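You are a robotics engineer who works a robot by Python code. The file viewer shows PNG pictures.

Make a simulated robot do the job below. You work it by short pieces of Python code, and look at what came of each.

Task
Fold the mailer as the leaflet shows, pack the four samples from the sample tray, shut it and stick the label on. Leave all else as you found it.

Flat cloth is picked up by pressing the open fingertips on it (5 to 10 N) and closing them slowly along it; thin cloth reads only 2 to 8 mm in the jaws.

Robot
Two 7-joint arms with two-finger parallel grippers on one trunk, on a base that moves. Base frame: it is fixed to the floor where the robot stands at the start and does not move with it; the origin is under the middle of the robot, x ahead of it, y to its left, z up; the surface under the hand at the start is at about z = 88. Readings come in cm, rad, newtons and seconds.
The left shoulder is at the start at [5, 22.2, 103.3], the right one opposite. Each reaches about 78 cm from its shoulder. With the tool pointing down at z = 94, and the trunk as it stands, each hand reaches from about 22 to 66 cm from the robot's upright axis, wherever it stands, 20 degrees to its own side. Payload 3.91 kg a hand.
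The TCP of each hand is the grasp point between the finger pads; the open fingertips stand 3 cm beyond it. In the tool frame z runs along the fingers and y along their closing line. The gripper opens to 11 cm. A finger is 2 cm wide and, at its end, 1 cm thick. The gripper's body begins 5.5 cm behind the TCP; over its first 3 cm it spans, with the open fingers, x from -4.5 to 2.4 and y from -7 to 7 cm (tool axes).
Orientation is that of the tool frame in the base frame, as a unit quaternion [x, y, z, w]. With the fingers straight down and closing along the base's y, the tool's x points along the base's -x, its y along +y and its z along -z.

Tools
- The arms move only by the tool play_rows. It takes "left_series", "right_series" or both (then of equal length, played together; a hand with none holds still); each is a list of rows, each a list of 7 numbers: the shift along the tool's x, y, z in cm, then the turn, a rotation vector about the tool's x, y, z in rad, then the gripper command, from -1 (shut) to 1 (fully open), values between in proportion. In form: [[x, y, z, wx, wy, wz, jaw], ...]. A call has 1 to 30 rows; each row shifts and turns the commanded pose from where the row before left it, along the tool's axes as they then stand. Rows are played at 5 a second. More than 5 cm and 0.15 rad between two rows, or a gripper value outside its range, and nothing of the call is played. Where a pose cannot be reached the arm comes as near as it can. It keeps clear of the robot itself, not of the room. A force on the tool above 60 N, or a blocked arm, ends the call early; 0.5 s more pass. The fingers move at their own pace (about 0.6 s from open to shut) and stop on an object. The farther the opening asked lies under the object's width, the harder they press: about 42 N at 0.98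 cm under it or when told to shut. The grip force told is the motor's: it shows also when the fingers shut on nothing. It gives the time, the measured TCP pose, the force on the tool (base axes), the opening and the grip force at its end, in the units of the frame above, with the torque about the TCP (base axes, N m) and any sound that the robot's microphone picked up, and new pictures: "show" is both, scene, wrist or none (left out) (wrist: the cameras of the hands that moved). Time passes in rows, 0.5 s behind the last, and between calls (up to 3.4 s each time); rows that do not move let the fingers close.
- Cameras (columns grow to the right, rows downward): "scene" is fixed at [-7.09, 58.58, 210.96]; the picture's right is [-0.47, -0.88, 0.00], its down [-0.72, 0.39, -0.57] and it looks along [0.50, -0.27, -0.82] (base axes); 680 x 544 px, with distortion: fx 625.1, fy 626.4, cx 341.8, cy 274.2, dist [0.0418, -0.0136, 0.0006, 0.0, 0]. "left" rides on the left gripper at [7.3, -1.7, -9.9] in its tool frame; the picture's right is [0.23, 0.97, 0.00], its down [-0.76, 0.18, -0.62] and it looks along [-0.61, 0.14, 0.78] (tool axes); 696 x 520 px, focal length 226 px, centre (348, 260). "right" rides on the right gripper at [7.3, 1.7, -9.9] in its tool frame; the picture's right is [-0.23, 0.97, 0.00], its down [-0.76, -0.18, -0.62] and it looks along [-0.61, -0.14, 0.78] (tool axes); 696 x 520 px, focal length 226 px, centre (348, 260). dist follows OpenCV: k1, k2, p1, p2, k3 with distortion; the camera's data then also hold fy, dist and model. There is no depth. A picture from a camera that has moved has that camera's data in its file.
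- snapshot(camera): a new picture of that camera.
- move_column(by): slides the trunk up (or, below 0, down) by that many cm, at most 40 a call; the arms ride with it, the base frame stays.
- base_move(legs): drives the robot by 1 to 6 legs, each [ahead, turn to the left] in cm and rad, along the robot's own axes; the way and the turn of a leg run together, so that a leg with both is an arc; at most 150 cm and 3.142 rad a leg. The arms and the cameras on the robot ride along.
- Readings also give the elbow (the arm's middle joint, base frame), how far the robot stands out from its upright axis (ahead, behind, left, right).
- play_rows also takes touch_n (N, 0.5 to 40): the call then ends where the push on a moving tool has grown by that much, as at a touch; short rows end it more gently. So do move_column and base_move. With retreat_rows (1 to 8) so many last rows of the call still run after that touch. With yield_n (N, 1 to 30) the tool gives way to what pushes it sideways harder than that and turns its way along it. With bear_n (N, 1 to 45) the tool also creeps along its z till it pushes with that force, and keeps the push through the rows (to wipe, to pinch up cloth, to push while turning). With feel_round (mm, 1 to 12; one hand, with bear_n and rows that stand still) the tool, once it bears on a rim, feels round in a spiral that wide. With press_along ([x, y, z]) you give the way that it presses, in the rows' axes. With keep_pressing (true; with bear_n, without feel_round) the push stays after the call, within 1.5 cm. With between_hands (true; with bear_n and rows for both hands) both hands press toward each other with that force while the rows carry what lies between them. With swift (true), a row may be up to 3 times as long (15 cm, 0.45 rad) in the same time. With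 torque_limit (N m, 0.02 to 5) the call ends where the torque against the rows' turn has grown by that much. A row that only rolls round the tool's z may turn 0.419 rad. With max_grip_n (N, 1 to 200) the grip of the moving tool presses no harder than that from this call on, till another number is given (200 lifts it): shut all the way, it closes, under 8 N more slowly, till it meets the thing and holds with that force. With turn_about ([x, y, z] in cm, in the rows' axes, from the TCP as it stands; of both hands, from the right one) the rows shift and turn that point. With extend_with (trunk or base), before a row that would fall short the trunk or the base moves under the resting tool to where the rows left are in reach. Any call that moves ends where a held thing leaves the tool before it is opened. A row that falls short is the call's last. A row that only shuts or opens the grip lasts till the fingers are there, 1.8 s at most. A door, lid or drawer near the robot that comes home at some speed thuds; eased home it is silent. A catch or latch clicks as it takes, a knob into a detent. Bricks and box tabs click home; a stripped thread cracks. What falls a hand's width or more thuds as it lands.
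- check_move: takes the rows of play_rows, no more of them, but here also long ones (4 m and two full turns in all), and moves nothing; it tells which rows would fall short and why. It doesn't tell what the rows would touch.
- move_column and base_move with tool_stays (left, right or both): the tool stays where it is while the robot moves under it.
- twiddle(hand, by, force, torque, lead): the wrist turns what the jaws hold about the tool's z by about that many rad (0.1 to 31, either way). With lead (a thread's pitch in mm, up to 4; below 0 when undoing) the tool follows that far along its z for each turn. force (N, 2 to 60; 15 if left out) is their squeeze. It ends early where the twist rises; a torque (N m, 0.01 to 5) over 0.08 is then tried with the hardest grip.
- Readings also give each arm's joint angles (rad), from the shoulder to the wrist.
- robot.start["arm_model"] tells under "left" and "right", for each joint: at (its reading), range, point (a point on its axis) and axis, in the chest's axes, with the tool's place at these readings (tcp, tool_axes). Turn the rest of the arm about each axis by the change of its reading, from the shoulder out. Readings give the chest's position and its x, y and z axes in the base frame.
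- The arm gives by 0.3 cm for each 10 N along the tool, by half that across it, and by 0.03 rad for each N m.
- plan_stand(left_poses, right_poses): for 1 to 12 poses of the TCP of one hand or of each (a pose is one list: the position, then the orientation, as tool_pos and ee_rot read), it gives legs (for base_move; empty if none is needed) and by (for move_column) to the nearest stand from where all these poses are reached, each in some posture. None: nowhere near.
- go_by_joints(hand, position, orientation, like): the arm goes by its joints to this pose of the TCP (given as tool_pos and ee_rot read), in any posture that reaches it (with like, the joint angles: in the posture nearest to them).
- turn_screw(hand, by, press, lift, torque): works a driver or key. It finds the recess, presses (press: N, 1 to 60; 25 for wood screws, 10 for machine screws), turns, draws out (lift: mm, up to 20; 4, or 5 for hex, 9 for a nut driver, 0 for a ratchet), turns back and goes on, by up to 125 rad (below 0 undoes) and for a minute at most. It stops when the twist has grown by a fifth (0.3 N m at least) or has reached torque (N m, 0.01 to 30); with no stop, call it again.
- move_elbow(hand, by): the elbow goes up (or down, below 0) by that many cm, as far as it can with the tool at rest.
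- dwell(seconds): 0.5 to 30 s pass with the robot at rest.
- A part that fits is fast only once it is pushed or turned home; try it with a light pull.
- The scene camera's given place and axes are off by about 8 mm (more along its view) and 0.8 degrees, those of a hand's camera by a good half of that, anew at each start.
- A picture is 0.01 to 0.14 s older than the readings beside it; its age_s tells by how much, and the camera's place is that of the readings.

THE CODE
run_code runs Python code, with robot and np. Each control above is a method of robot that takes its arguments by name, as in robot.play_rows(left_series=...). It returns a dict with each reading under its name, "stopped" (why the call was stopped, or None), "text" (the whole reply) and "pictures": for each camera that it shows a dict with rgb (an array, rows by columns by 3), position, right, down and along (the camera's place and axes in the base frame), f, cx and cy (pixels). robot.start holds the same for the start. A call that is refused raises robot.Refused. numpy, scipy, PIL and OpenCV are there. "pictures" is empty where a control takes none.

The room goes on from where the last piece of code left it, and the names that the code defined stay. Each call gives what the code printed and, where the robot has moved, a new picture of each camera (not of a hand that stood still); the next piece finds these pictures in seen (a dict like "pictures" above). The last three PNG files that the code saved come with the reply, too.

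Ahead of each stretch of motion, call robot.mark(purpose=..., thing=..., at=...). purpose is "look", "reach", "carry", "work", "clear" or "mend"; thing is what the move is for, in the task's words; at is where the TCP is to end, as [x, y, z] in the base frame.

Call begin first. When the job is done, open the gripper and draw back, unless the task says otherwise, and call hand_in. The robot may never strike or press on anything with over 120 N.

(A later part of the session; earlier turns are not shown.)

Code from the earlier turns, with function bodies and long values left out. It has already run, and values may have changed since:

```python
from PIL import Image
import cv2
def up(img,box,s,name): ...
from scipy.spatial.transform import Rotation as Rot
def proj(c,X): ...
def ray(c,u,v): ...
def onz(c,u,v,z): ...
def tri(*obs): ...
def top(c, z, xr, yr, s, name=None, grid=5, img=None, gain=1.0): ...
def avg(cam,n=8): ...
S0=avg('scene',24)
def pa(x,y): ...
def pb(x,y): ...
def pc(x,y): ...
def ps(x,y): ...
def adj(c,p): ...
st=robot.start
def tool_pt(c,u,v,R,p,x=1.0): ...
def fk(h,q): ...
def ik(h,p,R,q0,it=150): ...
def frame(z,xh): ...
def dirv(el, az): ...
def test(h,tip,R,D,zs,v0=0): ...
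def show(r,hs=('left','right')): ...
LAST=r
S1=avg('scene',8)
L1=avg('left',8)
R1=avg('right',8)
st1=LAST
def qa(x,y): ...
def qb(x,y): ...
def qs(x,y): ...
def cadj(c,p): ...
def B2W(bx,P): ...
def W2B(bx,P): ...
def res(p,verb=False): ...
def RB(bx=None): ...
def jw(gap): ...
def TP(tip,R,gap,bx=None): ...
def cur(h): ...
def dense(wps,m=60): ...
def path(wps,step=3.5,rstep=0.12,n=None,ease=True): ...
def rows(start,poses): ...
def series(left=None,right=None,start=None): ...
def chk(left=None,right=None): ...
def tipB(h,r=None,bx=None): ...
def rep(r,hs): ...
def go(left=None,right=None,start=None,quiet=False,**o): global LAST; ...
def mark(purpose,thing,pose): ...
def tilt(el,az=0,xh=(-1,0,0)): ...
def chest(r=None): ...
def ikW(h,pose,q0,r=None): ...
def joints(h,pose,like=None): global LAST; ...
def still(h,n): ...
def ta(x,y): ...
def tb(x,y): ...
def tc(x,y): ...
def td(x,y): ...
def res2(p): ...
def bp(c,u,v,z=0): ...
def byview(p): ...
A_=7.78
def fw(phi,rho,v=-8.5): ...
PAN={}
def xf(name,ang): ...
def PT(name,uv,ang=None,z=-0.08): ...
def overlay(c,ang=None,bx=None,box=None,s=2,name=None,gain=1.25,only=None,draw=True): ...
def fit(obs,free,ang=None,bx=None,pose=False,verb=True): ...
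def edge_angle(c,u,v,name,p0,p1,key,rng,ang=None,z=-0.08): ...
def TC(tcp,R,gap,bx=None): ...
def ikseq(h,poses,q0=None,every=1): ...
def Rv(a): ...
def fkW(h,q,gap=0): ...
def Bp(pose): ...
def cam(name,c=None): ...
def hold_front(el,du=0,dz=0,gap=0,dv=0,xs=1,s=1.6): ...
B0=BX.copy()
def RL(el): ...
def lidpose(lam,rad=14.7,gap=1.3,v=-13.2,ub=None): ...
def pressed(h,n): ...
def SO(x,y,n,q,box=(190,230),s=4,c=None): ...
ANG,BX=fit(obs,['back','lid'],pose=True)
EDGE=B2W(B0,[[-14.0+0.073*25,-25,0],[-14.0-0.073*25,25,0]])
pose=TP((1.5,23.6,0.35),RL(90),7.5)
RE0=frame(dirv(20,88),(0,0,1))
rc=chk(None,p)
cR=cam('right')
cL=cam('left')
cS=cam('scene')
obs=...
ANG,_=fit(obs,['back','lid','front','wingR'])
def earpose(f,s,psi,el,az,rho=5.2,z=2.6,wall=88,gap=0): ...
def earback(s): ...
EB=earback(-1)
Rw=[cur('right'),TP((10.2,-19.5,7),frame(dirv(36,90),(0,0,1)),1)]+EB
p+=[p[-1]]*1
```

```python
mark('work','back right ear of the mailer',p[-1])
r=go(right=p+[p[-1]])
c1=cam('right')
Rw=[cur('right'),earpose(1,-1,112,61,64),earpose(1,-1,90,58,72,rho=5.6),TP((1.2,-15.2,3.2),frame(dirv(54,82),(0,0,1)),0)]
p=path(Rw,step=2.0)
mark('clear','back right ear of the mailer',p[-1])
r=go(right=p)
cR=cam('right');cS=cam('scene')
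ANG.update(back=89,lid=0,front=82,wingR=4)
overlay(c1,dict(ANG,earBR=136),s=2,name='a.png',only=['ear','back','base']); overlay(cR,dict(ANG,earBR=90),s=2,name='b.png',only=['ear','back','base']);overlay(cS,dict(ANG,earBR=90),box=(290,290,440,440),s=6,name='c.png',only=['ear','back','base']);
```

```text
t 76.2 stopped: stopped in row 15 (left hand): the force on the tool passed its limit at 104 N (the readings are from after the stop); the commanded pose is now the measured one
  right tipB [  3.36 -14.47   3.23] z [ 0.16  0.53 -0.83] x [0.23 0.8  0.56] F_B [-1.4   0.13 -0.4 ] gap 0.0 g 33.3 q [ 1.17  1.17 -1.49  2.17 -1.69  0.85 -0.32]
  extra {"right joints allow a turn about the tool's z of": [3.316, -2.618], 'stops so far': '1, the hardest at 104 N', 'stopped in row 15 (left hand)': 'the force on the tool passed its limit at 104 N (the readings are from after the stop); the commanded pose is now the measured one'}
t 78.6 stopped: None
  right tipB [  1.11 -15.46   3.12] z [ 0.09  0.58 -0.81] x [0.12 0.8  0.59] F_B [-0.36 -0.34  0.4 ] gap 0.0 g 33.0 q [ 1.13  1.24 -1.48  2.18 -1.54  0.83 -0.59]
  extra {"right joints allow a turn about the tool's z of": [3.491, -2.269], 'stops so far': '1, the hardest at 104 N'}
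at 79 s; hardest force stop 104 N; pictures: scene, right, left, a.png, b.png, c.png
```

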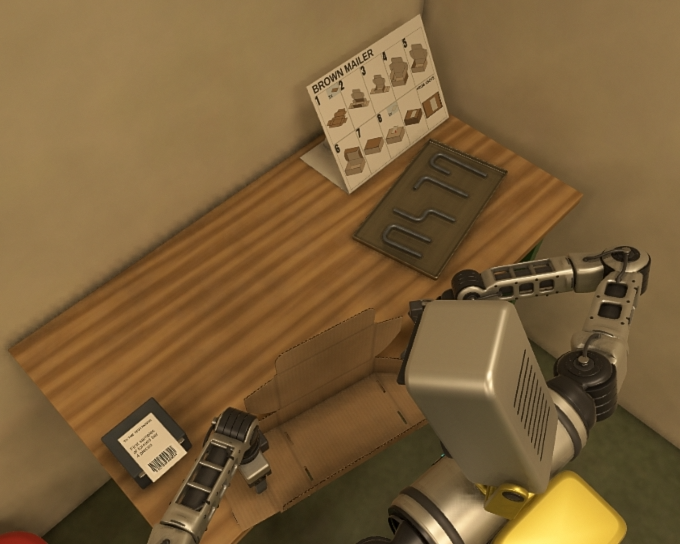

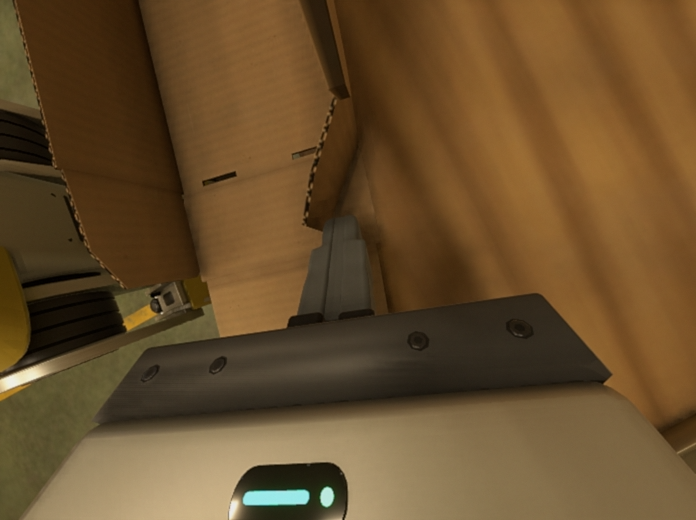

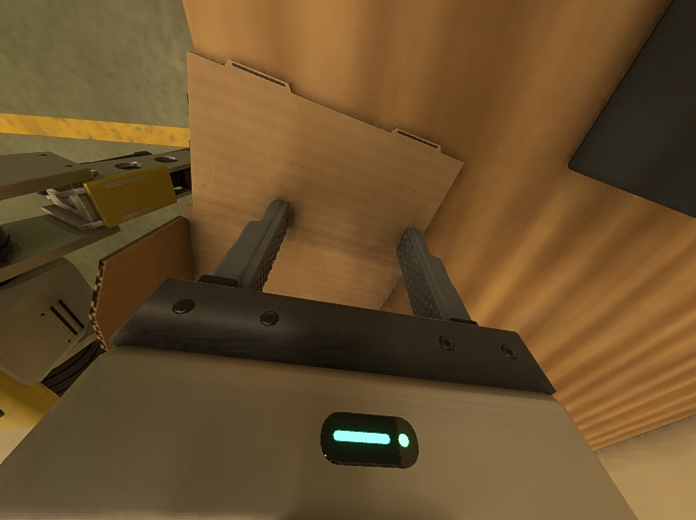

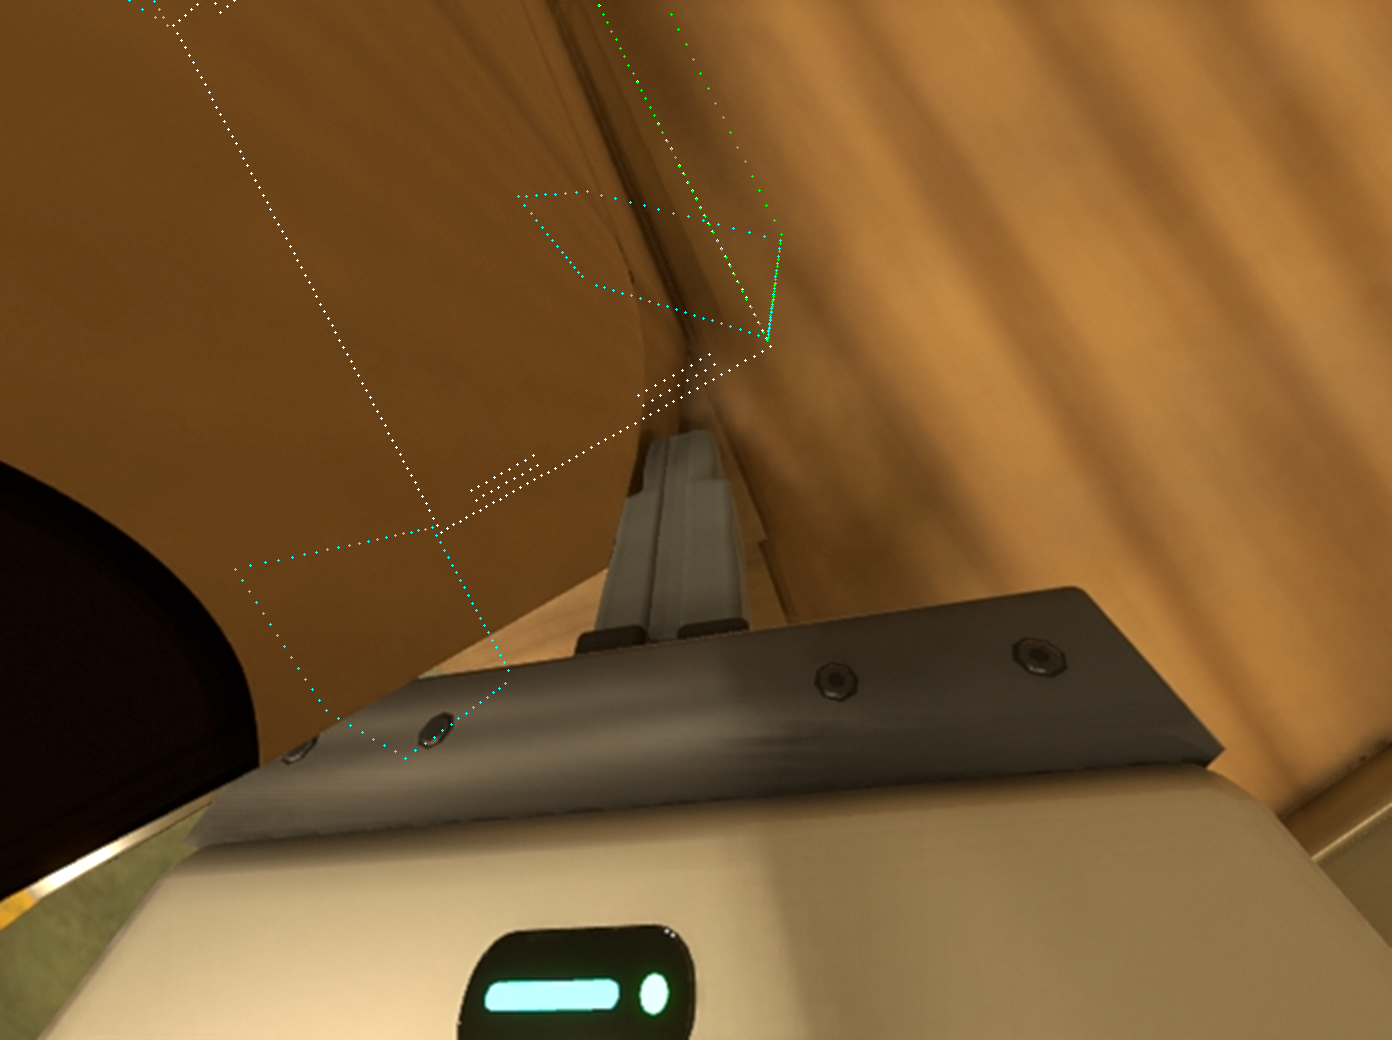

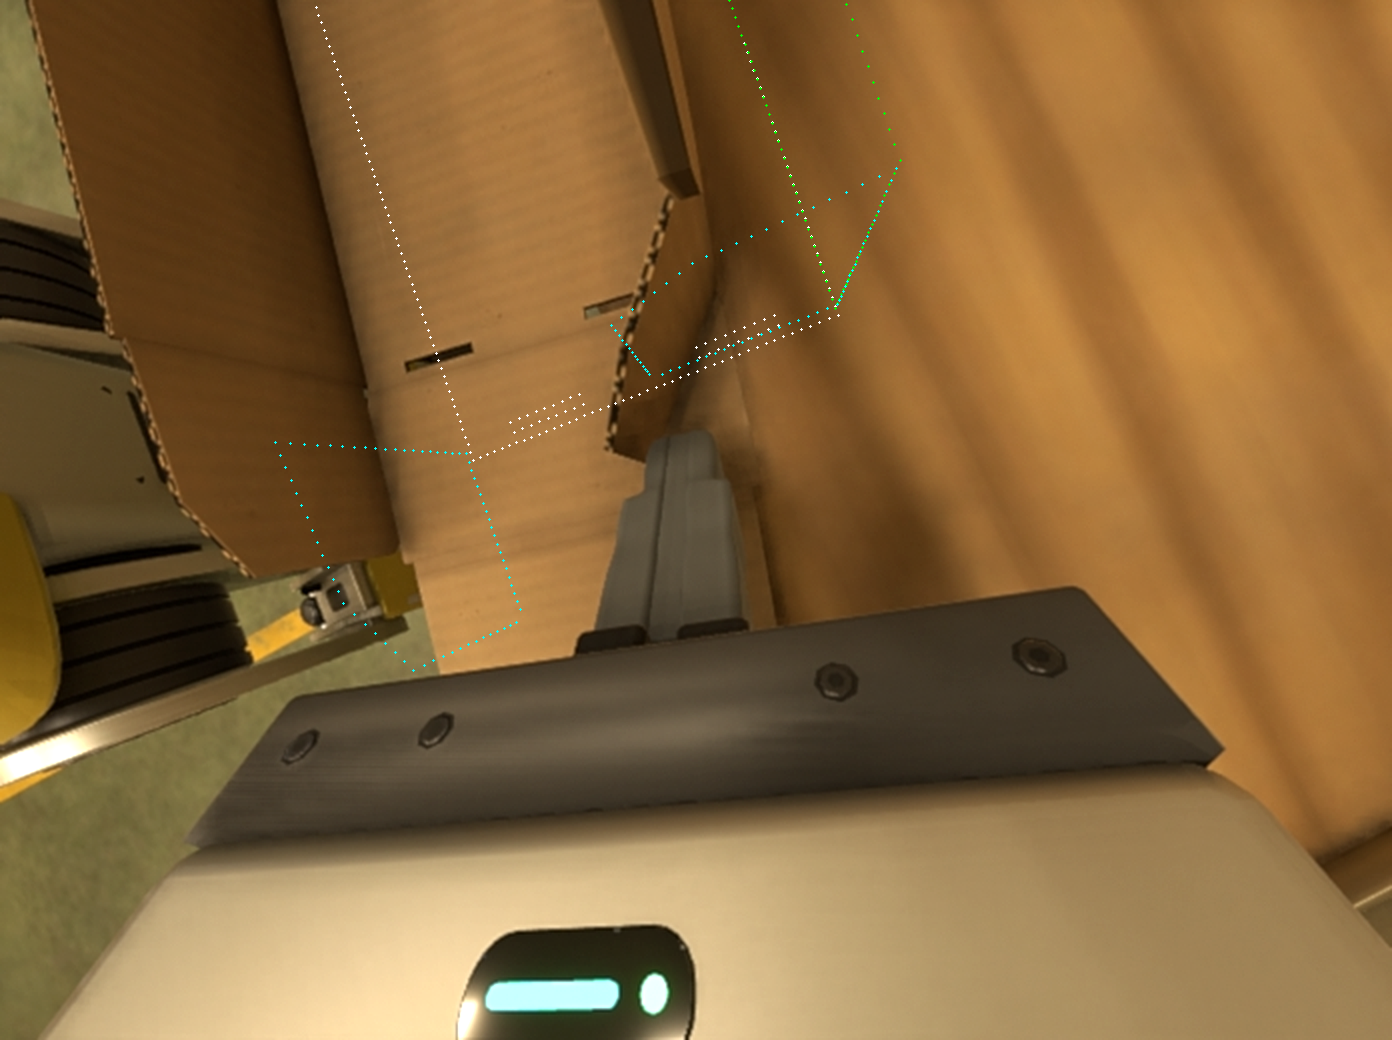

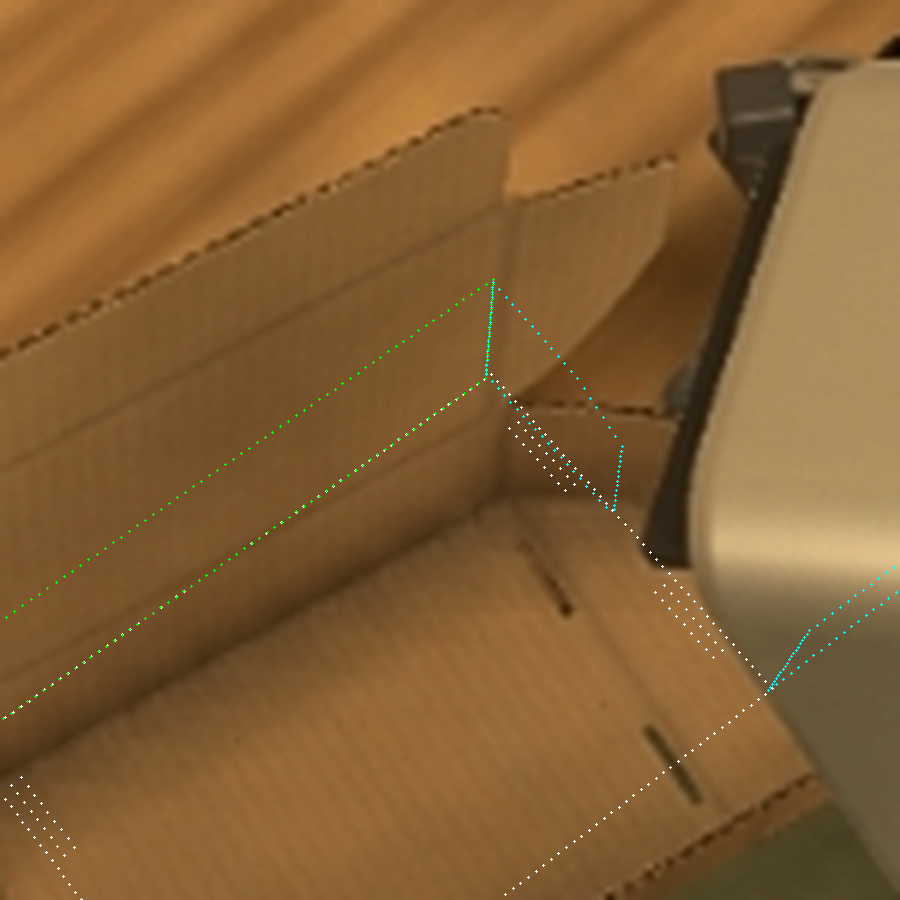

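```python
rep(LAST,['left','right']); print(LAST['text'])
cL=cam('left');cR=cam('right');cS=cam('scene',avg('scene',4))
up(cS['rgb'],(200,290,440,544),5,'a.png')
up(cL['rgb'],(60,20,500,360),3,'b.png')
```

```text
t 78.6 stopped: None
  left tipB [ 1.96 23.86 -0.19] z [-0.    0.01 -1.  ] x [0.02 1.   0.01] F_B [-0.29  1.27  4.9 ] gap 7.49 g 0.0 q [ 1.46  1.02 -1.78  2.02  1.38 -1.34 -0.59]
  right tipB [  1.11 -15.46   3.12] z [ 0.09  0.58 -0.81] x [0.12 0.8  0.59] F_B [-0.36 -0.34  0.4 ] gap 0.0 g 33.0 q [ 1.13  1.24 -1.48  2.18 -1.54  0.83 -0.59]
  extra {"right joints allow a turn about the tool's z of": [3.491, -2.269], 'stops so far': '1, the hardest at 104 N'}
time_s: 78.6
left_tool_pos: [33.84, 55.07, 91.25]
left_ee_rot: [0.652, 0.758, 0.004, -0.005]
left_contact_force: [-0.5, 1.2, 4.9]
left_ft_torque: [0.0, 0.05, -0.11]
left_finger_gap: 7.49
left_gripper_force: 0.0
left_joint angles: [1.464, 1.025, -1.777, 2.023, 1.381, -1.339, -0.595]
left_elbow: [13.57, 74.07, 117.54]
right_tool_pos: [39.51, 14.42, 93.98]
right_ee_rot: [0.665, 0.679, 0.219, -0.22]
right_contact_force: [-0.3, -0.4, 0.4]
right_ft_torque: [0.02, 0.0, 0.01]
right_finger_gap: 0.0
right_gripper_force: 33.0
right_joint angles: [1.133, 1.243, -1.478, 2.18, -1.539, 0.831, -0.586]
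right_elbow: [26.53, -21.6, 115.2]
right joints allow a turn about the tool's z of: [3.491, -2.269]
trunk travel left (down, up): [-44.0, 4.3]
robot x, y, heading: [1.74, 23.83, 0.199]
stands out: [43.8, 29.3, 53.2, 56.1]
chest position: [1.29, 23.86, 119.65]
chest axes: [[0.9797, 0.2007, 0.0004], [-0.2007, 0.9797, 0.0001], [-0.0004, -0.0001, 1.0]]
stops so far: 1, the hardest at 104 N
at 79 s; pictures: a.png, b.png
```

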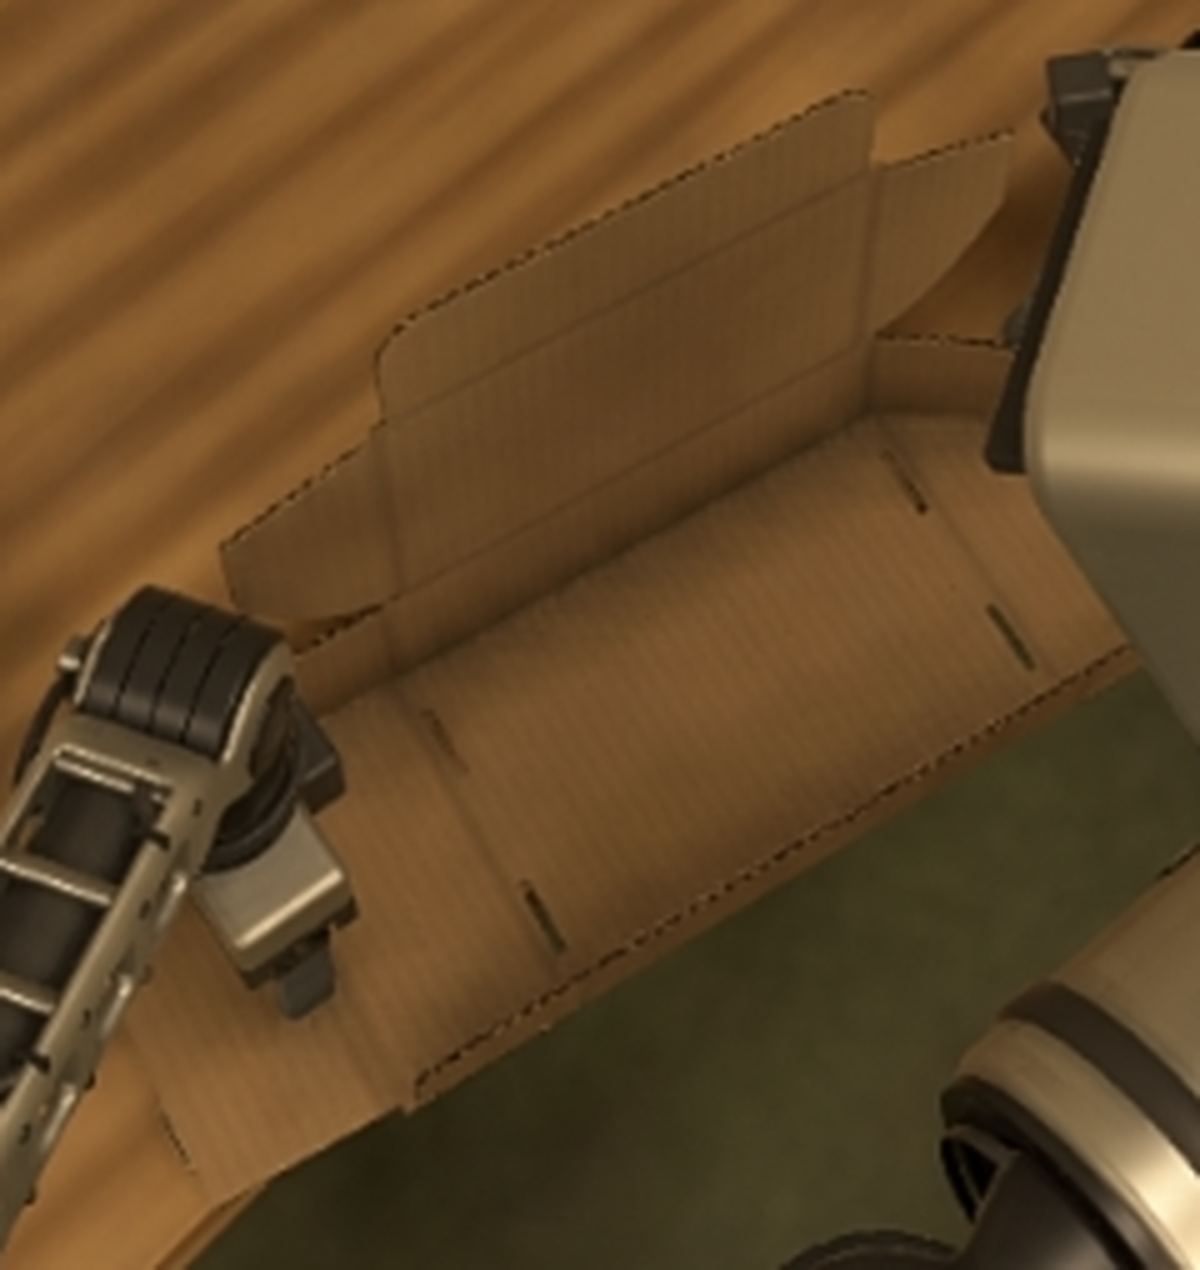

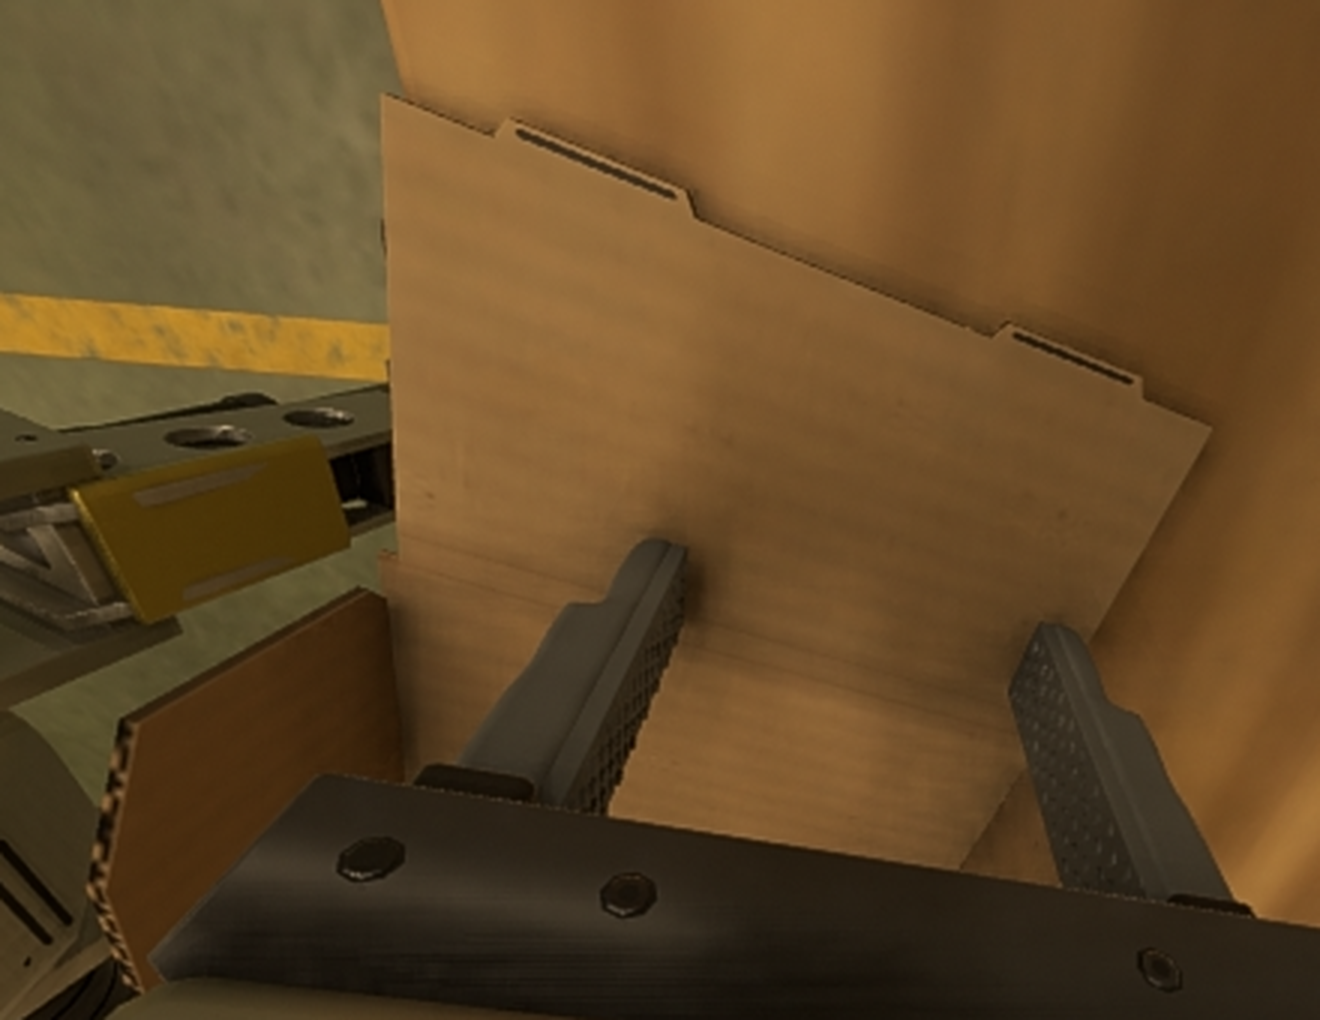

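```python
def S5(x,y,n,q): return (cS,200+x/5,290+y/5,n,q)
def L3_(x,y,n,q): return (cL,60+x/3,20+y/3,n,q)
obs=[L3_(383,93,'innL',(-7.05,26.9)),L3_(1213,428,'innL',(7.05,26.9)),L3_(695,217,'innL',(-2.7,26.9)),L3_(993,337,'innL',(2.7,26.9)),L3_(398,562,'stripL',(-7.47,19.17)),L3_(125,722,'earFL',(-13.27,18.75)),
 S5(1032,667,'base',(-5.65,-11.19)),S5(991,606,'base',(-2.5,-11.19)),S5(924,512,'base',(2.5,-11.19)),S5(886,452,'base',(5.65,-11.19)),S5(564,950,'base',(-5.65,11.19)),S5(524,882,'base',(-2.5,11.19)),
 S5(221,548,'wingL',(26.8,17.05)),S5(1012,131,'wingR',(26.8,-17.05)),S5(398,598,'lid',(15.1,10.77)),S5(872,340,'back',(15.08,-11.2)),S5(876,168,'lid',(29.7,-10.5)),S5(378,430,'lid',(29.7,10.5)),
 (cR,610/2,451/2,'earBR',(13.27,-18.75)),(cR,670/2,198/2,'earBR',(14.85,-11.58)),(cR,407/2,366/2,'base',(-5.65,-11.19)),(cR,472/2,349/2,'base',(-2.5,-11.19)),(cR,585/2,313/2,'base',(2.5,-11.19)),(cR,248/2,575/2,'earFR',(-13.27,-18.75)),(cR,178/2,505/2,'earFR',(-14.55,-16.25))]
ANG['earBR']=35
b=BX.copy(); b[:3]=B2W(BX,(-2,3,0)); b[3]-=0.1
ANG,BX=fit(obs,['back','lid','front','wingR','wingL','earBR','earFR','earFL'],bx=b,pose=True)
print(tipB('left'),tipB('right'),'edge',W2B(BX,EDGE),'chest',W2B(BX,LAST['chest position']))
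print('disp',[W2B(BX,onz(cL,u,v,88.2)) for u,v in((568,163),(696,218),(672,0))])
overlay(cS,box=(200,290,440,544),s=4,name='a.png'); overlay(cR,s=2,name='b.png');
```

```text
{'back': np.float64(93.2), 'lid': np.float64(-4.0), 'front': np.float64(85.4), 'wingR': np.float64(0.2), 'wingL': np.float64(-2.6), 'earBR': np.float64(30.8), 'earFR': np.float64(-3.2), 'earFL': np.float64(-2.2)} [32.9  34.05 88.44  0.05] deg 3.09 res [[2.3, 0.0], [-0.6, -1.8], [-2.2, -1.4], [2.0, 0.1], [0.4, -1.6], [0.2, -1.4], [0.7, -0.3], [0.3, -0.5], [0.5, -0.7], [-0.0, -0.3], [0.7, -0.1], [0.8, -0.3], [0.7, -0.3], [0.1, -0.1], [1.8, 0.4], [0.3, 0.3], [-0.0, -0.4], [1.1, -0.1], [-0.3, 3.4], [0.2, -25.1], [-0.2, 1.8], [0.5, 0.2], [0.2, 1.2], [0.0, 2.6], [0.1, -0.5]]
[ 2.07 20.97 -0.19] [  5.62 -18.19   3.12] edge [[  7.37 -27.54   0.  ]
 [ -5.12  21.01   0.  ]] chest [-32.11  -8.48  31.21]
disp [array([12.83, 28.69, -0.24]), array([23.92, 28.79, -0.24]), array([11.29, 34.72, -0.24])]
at 79 s; pictures: a.png, b.png
```

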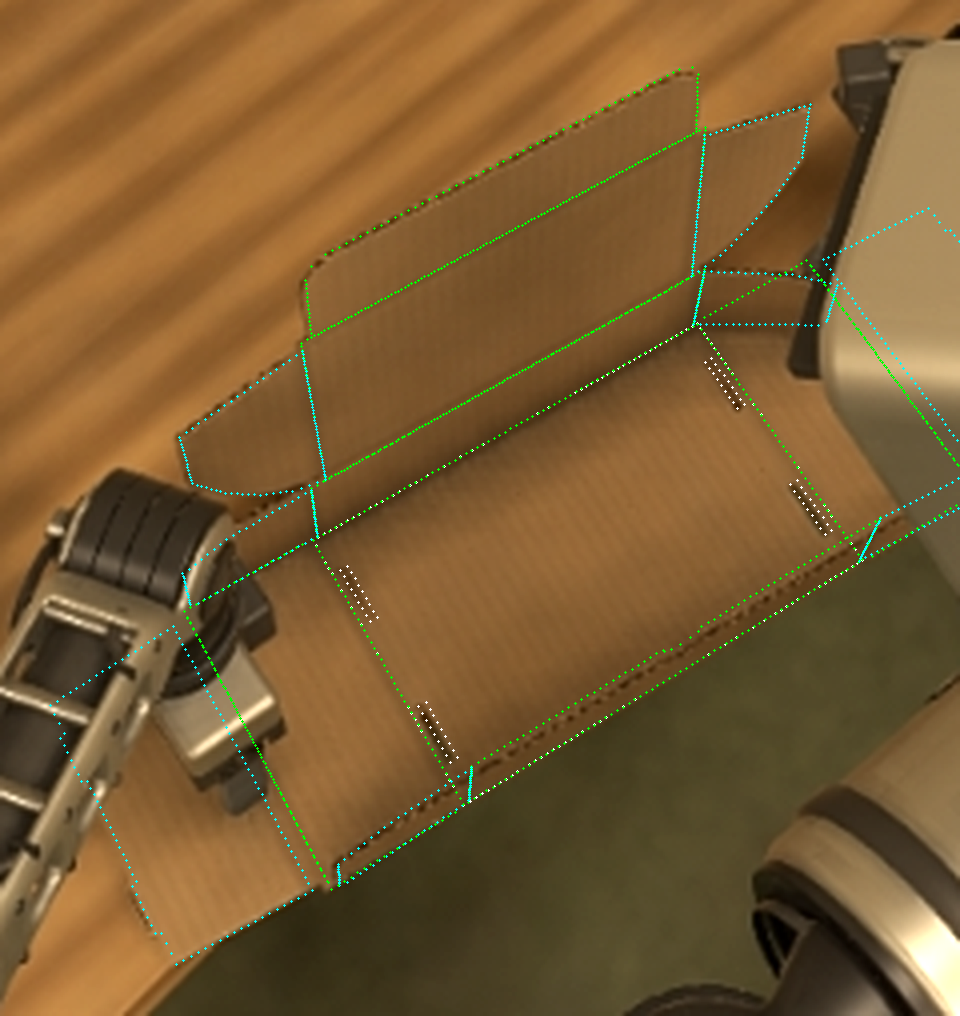

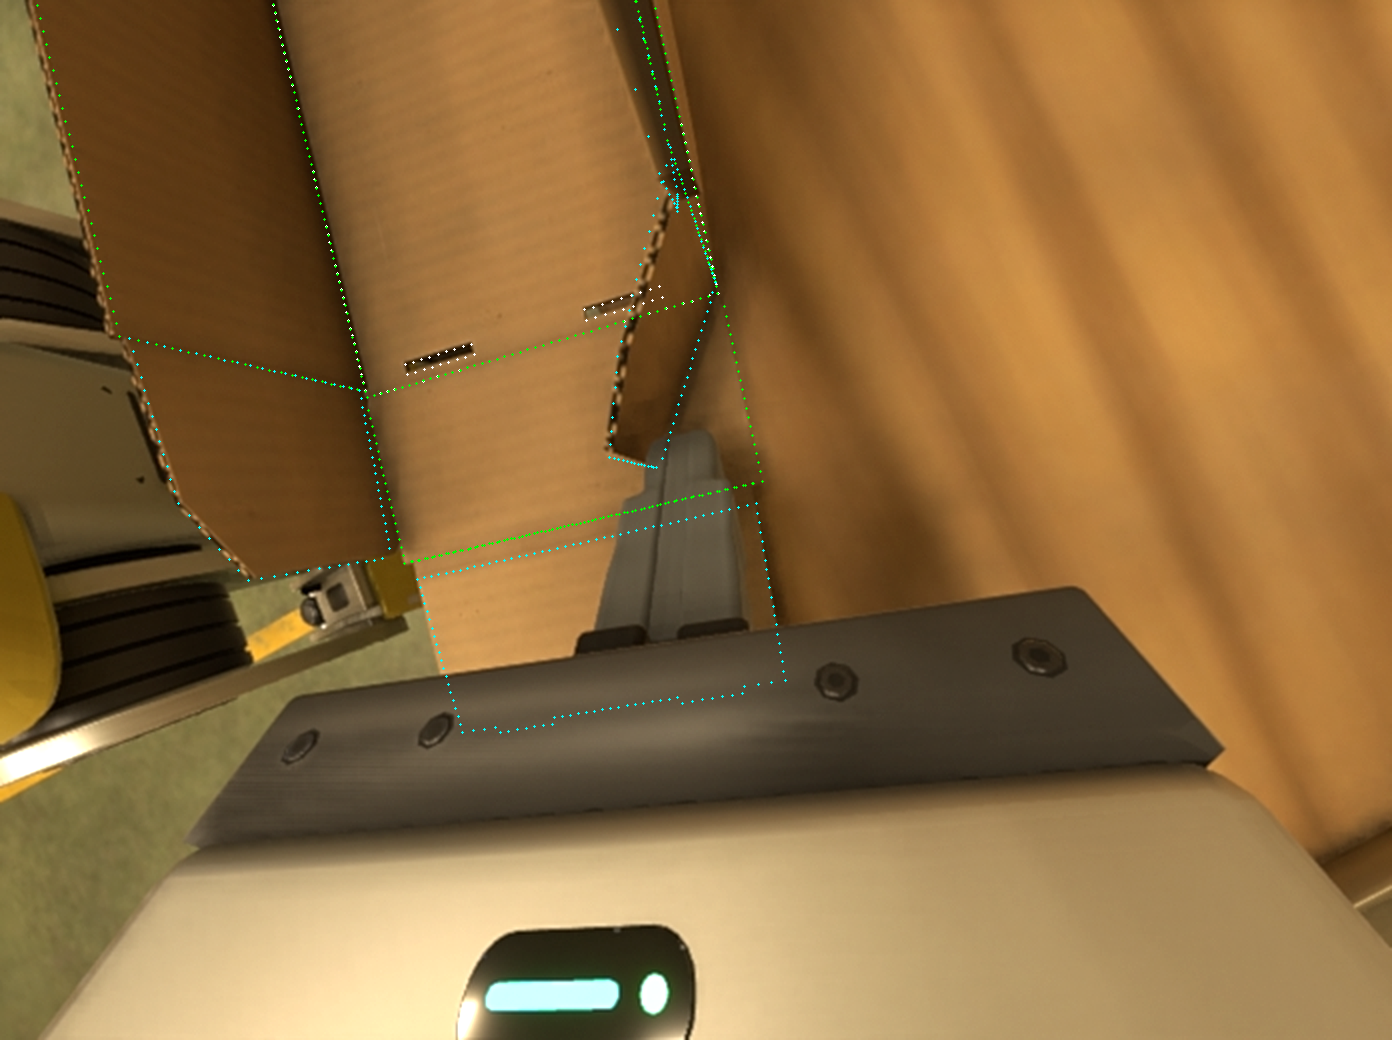

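```python
def boxpts(lo,hi,d=0.5):
    g=[np.linspace(a,b,max(2,int(np.ceil((b-a)/d))+1)) for a,b in zip(lo,hi)]
    P=np.stack(np.meshgrid(*g,indexing='ij'),-1).reshape(-1,3)
    m=np.any(np.isclose(P,lo)|np.isclose(P,hi),axis=1); return P[m]
def boxedges(lo,hi,d=0.4):
    P=boxpts(lo,hi,d); return P[np.sum(np.isclose(P,lo)|np.isclose(P,hi),axis=1)>=2]
def cyl(r,z0,z1,d=0.6,zs=None):
    t=np.arange(0,2*np.pi,d/r); return np.array([[r*np.cos(a),r*np.sin(a),z] for z in (zs if zs is not None else np.arange(z0,z1+1e-6,d)) for a in t])
def handmodel(h,gap,edges=False):
    f=boxedges if edges else boxpts; g=gap/2; M={}
    fs=[];ks=[]
    for s in(1,-1):
        fs+=[f((-1,g,0),(1,g+1.0,3))*[1,s,1],f((-1,g,-4.1),(1,g+1.38,0))*[1,s,1]]
        ks+=[f((-1.15,g+0.5,-5.3),(1.15,g+1.8,-4.05))*[1,s,1]]
    M['finger']=np.vstack(fs); M['knuckle']=np.vstack(ks)
    M['body']=np.vstack([f((-2.4,-6.5,-10.0),(2.4,6.5,-5.3)),f((-4.5,-2.5,-9.5),(-2.4,2.5,-5.3))])
    s=1 if h=='right' else -1
    r_=np.array([-0.23*s,0.97,0]);d_=np.array([-0.76,-0.18*s,-0.62]);a_=np.array([-0.61,-0.14*s,0.78]); c=np.array([7.3,1.7*s,-9.9])
    M['camera']=f((-1.6,-1.5,-2.8),(1.6,1.5,0.3))@np.array([r_,d_,a_])+c
    rod=np.linspace(c-2*a_,[3.3,0.8*s,-14.0],14); M['rod']=np.vstack([rod+o for o in([0,0.6,0],[0,-0.6,0],[0.3,0,-0.6],[-0.3,0,0.6])])
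    M['wrist']=cyl(4.3,-15,-10,zs=[-15,-10] if edges else None)
    u=np.random.RandomState(0).randn(100 if edges else 900,3); M['joint']=u/np.linalg.norm(u,axis=1)[:,None]*5.0+[0,0,-19]
    return M
def drawhand(c,h,r,box,s,name):
    im=np.array(Image.fromarray(c['rgb']).crop(box).resize(((box[2]-box[0])*s,(box[3]-box[1])*s),Image.LANCZOS)); im=np.clip(im*1.4,0,255).astype(np.uint8).copy()
    R=Rot.from_quat(r[h+'_ee_rot']).as_matrix(); p=np.array(r[h+'_tool_pos'])
    for k,P in handmodel(h,r[h+'_finger_gap'],True).items():
        for x,y in (proj(c,p+P@R.T)-box[:2])*s: cv2.circle(im,(int(x),int(y)),1,(0,255,255) if k in('camera','rod') else (0,255,0),-1)
    Image.fromarray(im).save(name)
drawhand(cam('scene',S1),'right',st1,(270,175,390,340),7,'a.png')
drawhand(cS,'left',LAST,(190,395,300,510),8,'b.png')
drawhand(cam('scene',S0),'right',st,(425,185,535,310),8,'c.png')
```

```text
at 79 s; pictures: a.png, b.png, c.png
```

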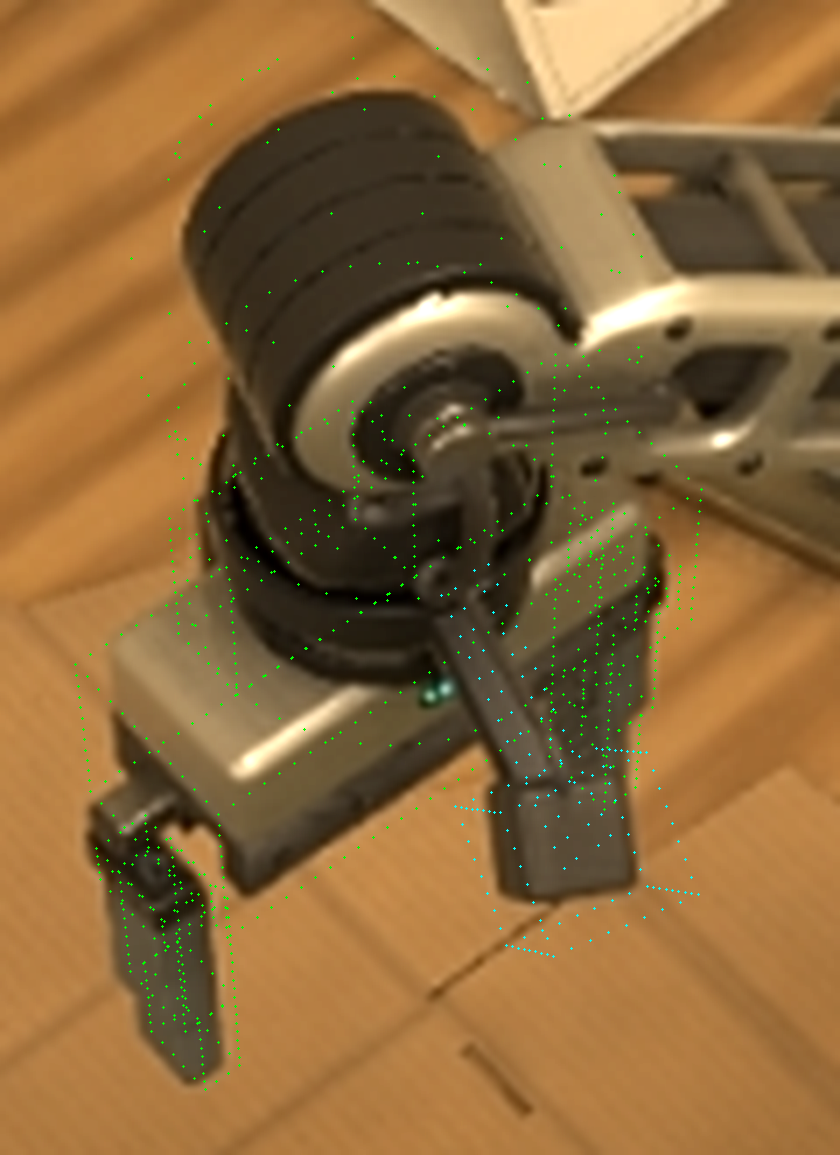

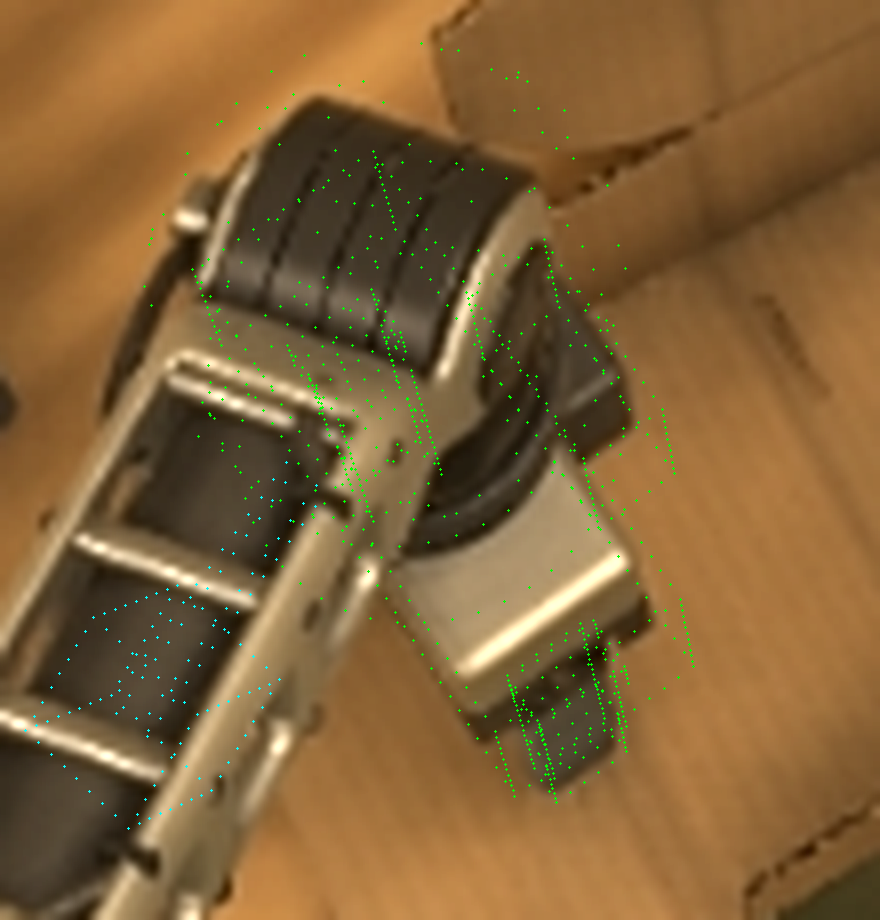

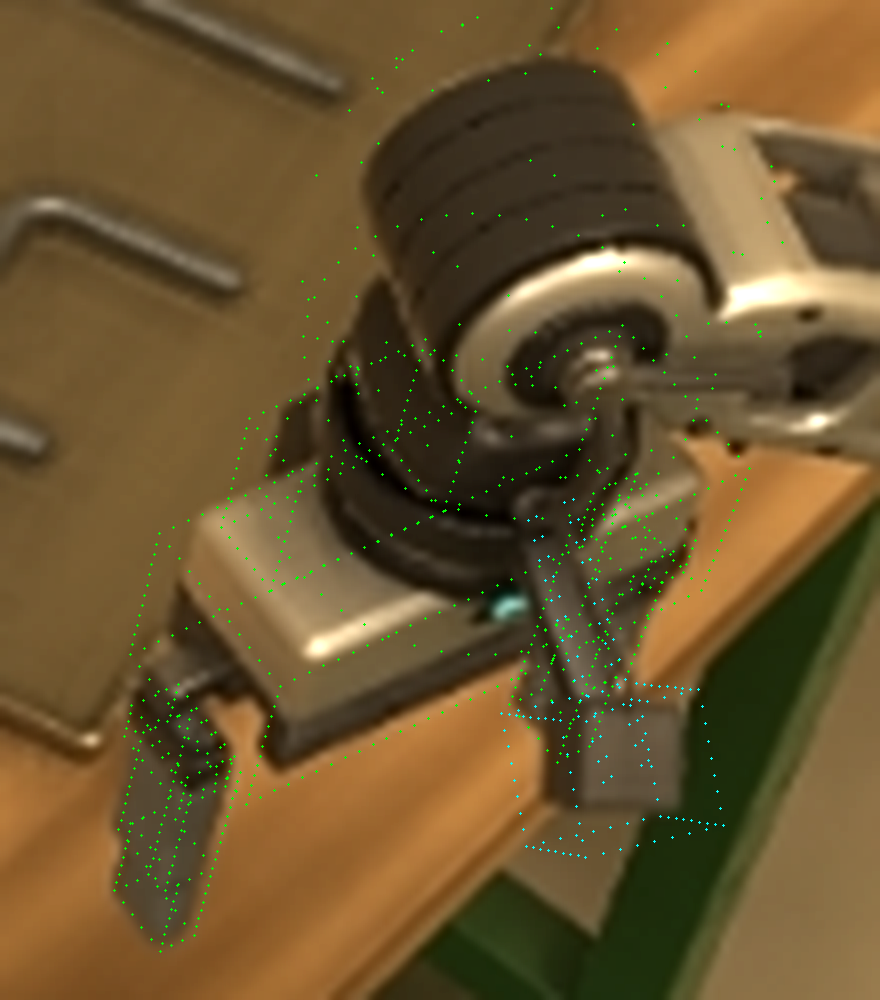

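```python
from scipy.spatial import cKDTree
from functools import lru_cache
@lru_cache(200)
def HM(h,gap): return handmodel(h,gap)
def hpts(h,pose):
    return {k:pose[0]+P@pose[1].T for k,P in HM(h,round((pose[2]+1)*5.5*2)/2).items()}
def polydist(P,poly):
    "P: n x 3 in flat panel coords (mid-plane z=-0.08)"
    V=np.array(poly,float); Wn=np.roll(V,-1,0); E=Wn-V; Q=P[:,None,:2]-V[None]
    t=np.clip((Q*E).sum(-1)/(E*E).sum(-1),0,1); d=np.linalg.norm(Q-t[...,None]*E,axis=-1).min(1)
    y=P[:,1:2]; cr=((V[:,1]>y)!=(Wn[:,1]>y))&(P[:,0:1]<V[:,0]+(y-V[:,1])*E[:,0]/np.where(E[:,1]==0,1e-9,E[:,1]))
    d=np.where(cr.sum(1)%2==1,0,d); return np.hypot(d,P[:,2]+0.08)-0.13
TABN=np.array([np.cos(np.radians(17.5)),np.sin(np.radians(17.5)),0]); TABZ=88.2
DISP=None
def clear(h,poses,angs=None,other=None,thr=1.5,skip=(),bx=None):
    bx=BX if bx is None else bx; out={}
    oh='left' if h=='right' else 'right'
    for i,pose in enumerate(poses):
        ang=ANG if angs is None else dict(ANG,**(angs[i] if isinstance(angs,list) else angs))
        op=other[min(i,len(other)-1)] if other else cur(oh)
        tr=cKDTree(np.vstack(list(hpts(oh,op).values())))
        XF={n:xf(n,ang) for n in PAN}
        for k,Pw in hpts(h,pose).items():
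            P=W2B(bx,Pw); D={'hand':tr.query(Pw)[0].min()}
            e=(Pw-EDGE[0])@TABN; D['table']=np.hypot(np.minimum(e,0),np.maximum(Pw[:,2]-TABZ,0)).min()
            if DISP is not None: D['disp']=DISP.query(Pw)[0].min()
            for n in PAN:
                R,t=XF[n]; D[n]=polydist((P-t)@R,PAN[n][3]).min()
            for n,d in D.items():
                if d<thr and (k,n) not in skip and d<out.get((k,n),(99,))[0]: out[(k,n)]=(round(float(d),1),i)
    print(h,'clearance (cm,row):',{a+'-'+b:v for (a,b),v in sorted(out.items(),key=lambda x:x[1])})
    return out
Bold=np.array([35.84,31.26,88.44,np.radians(9.51)])
clear('right',EB,[dict(earBR=p,back=89,lid=0,wingR=5) for p in(0,15,40,65,90,112,136)],bx=Bold,thr=2.5);
clear('right',EB,[dict(earBR=p,back=95,lid=0,wingR=5) for p in(0,15,40,65,90,112,136)],bx=Bold,thr=2.5);
clear('left',[cur('left')],thr=2.5); clear('right',[cur('right')],thr=2.5);
```

```text
right clearance (cm,row): {'body-wingR': (-0.1, 6), 'finger-earBR': (-0.0, 6), 'camera-wingR': (0.2, 3), 'camera-lid': (0.2, 6), 'rod-wingR': (1.7, 3), 'finger-outR': (1.8, 1), 'rod-lid': (2.0, 6), 'finger-table': (2.1, 0), 'finger-base': (2.1, 6), 'body-lid': (2.3, 6), 'camera-tuck': (2.3, 6), 'finger-stripR': (2.4, 1)}
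right clearance (cm,row): {'finger-earBR': (-0.1, 6), 'camera-wingR': (-0.1, 6), 'body-wingR': (-0.1, 6), 'camera-lid': (-0.1, 6), 'rod-lid': (-0.0, 6), 'rod-wingR': (0.3, 3), 'wrist-wingR': (1.7, 6), 'camera-tuck': (1.7, 6), 'body-lid': (1.7, 6), 'finger-outR': (1.8, 1), 'rod-tuck': (1.9, 6), 'finger-table': (2.1, 0), 'finger-base': (2.1, 6), 'finger-stripR': (2.4, 1)}
left clearance (cm,row): {'finger-table': (0.0, 0), 'finger-stripL': (-0.0, 0), 'finger-innL': (-0.0, 0), 'finger-outL': (0.2, 0), 'finger-earBL': (1.5, 0), 'knuckle-earBL': (1.9, 0), 'body-wingL': (2.0, 0), 'wrist-wingL': (2.3, 0), 'joint-wingL': (2.3, 0), 'body-earBL': (2.4, 0)}
right clearance (cm,row): {'finger-earBR': (0.3, 0), 'camera-wingR': (1.3, 0), 'finger-outR': (2.5, 0), 'finger-stripR': (2.5, 0)}
at 79 s; pictures: none, as the robot has not moved
```

```python
tt=np.array([-TABN[1],TABN[0],0]); en=EDGE[0]@TABN
print('edge n',en,EDGE[1]@TABN,'box',BX[:3]@TABN,BX[:3]@tt)
BT=np.r_[(en+3.3)*TABN+15.4*tt+[0,0,88.44],np.radians(17.5)]
# label dispenser from earlier pictures
c1_=cam('right',R1); c2_=cam('scene',S0); c3_=cam('left',L1)
def s9(x,y): return (95+x/9,390+y/9)
for n,a,b in[('lab FL',s9(527,833),(584.5,110.5)),('lab FR',s9(832,567),(530.5,127)),('lab BL',s9(203,448),(566.5,183)),('lab BR',s9(505,203),(522,192.5)),('top BL',s9(55,440),(576,190)),('top BR',s9(515,62),(508,207.5))]:
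    X,e=tri((c2_,*a),(c1_,*b)); print(n,W2B(BT,X),e)
print('foot',W2B(BT,onz(cL,568,163,88.2)),W2B(BT,onz(c2_,*s9(435,892),88.2)),W2B(BT,onz(c2_,*s9(873,510),88.2)))
print('tray',[W2B(BT,B2W(B0,q)) for q in[(21.2,-30.8,0),(-1.1,-37.4,0)]],'chest',W2B(BT,LAST['chest position']))
```

```text
edge n 41.89973819331733 41.884095147818094 box 41.613497073115326 22.58688052507819
lab FL [12.59 41.53  7.23] [array([0.2, 0.3]), array([0.1, 0.5])]
lab FR [12.36 33.9   7.37] [array([0.7, 0.7]), array([0.2, 1.2])]
lab BL [24.37 41.47  7.19] [array([-0.5, -0.8]), array([ 0.1, -1. ])]
lab BR [23.97 33.9   7.22] [array([0.3, 0.5]), array([0. , 0.6])]
top BL [26.65 43.54  7.14] [array([-0.2, -0.4]), array([ 0.1, -0.4])]
top BR [26.68 31.78  6.91] [array([0.2, 0.5]), array([0. , 0.6])]
foot [15.98 31.78 -0.24] [16.14 43.51 -0.24] [16.07 31.85 -0.24]
tray [array([ 29.57, -29.52,   0.  ]), array([  6.85, -34.49,   0.  ])] chest [-36.79   6.97  31.21]
at 79 s; pictures: none, as the robot has not moved
```

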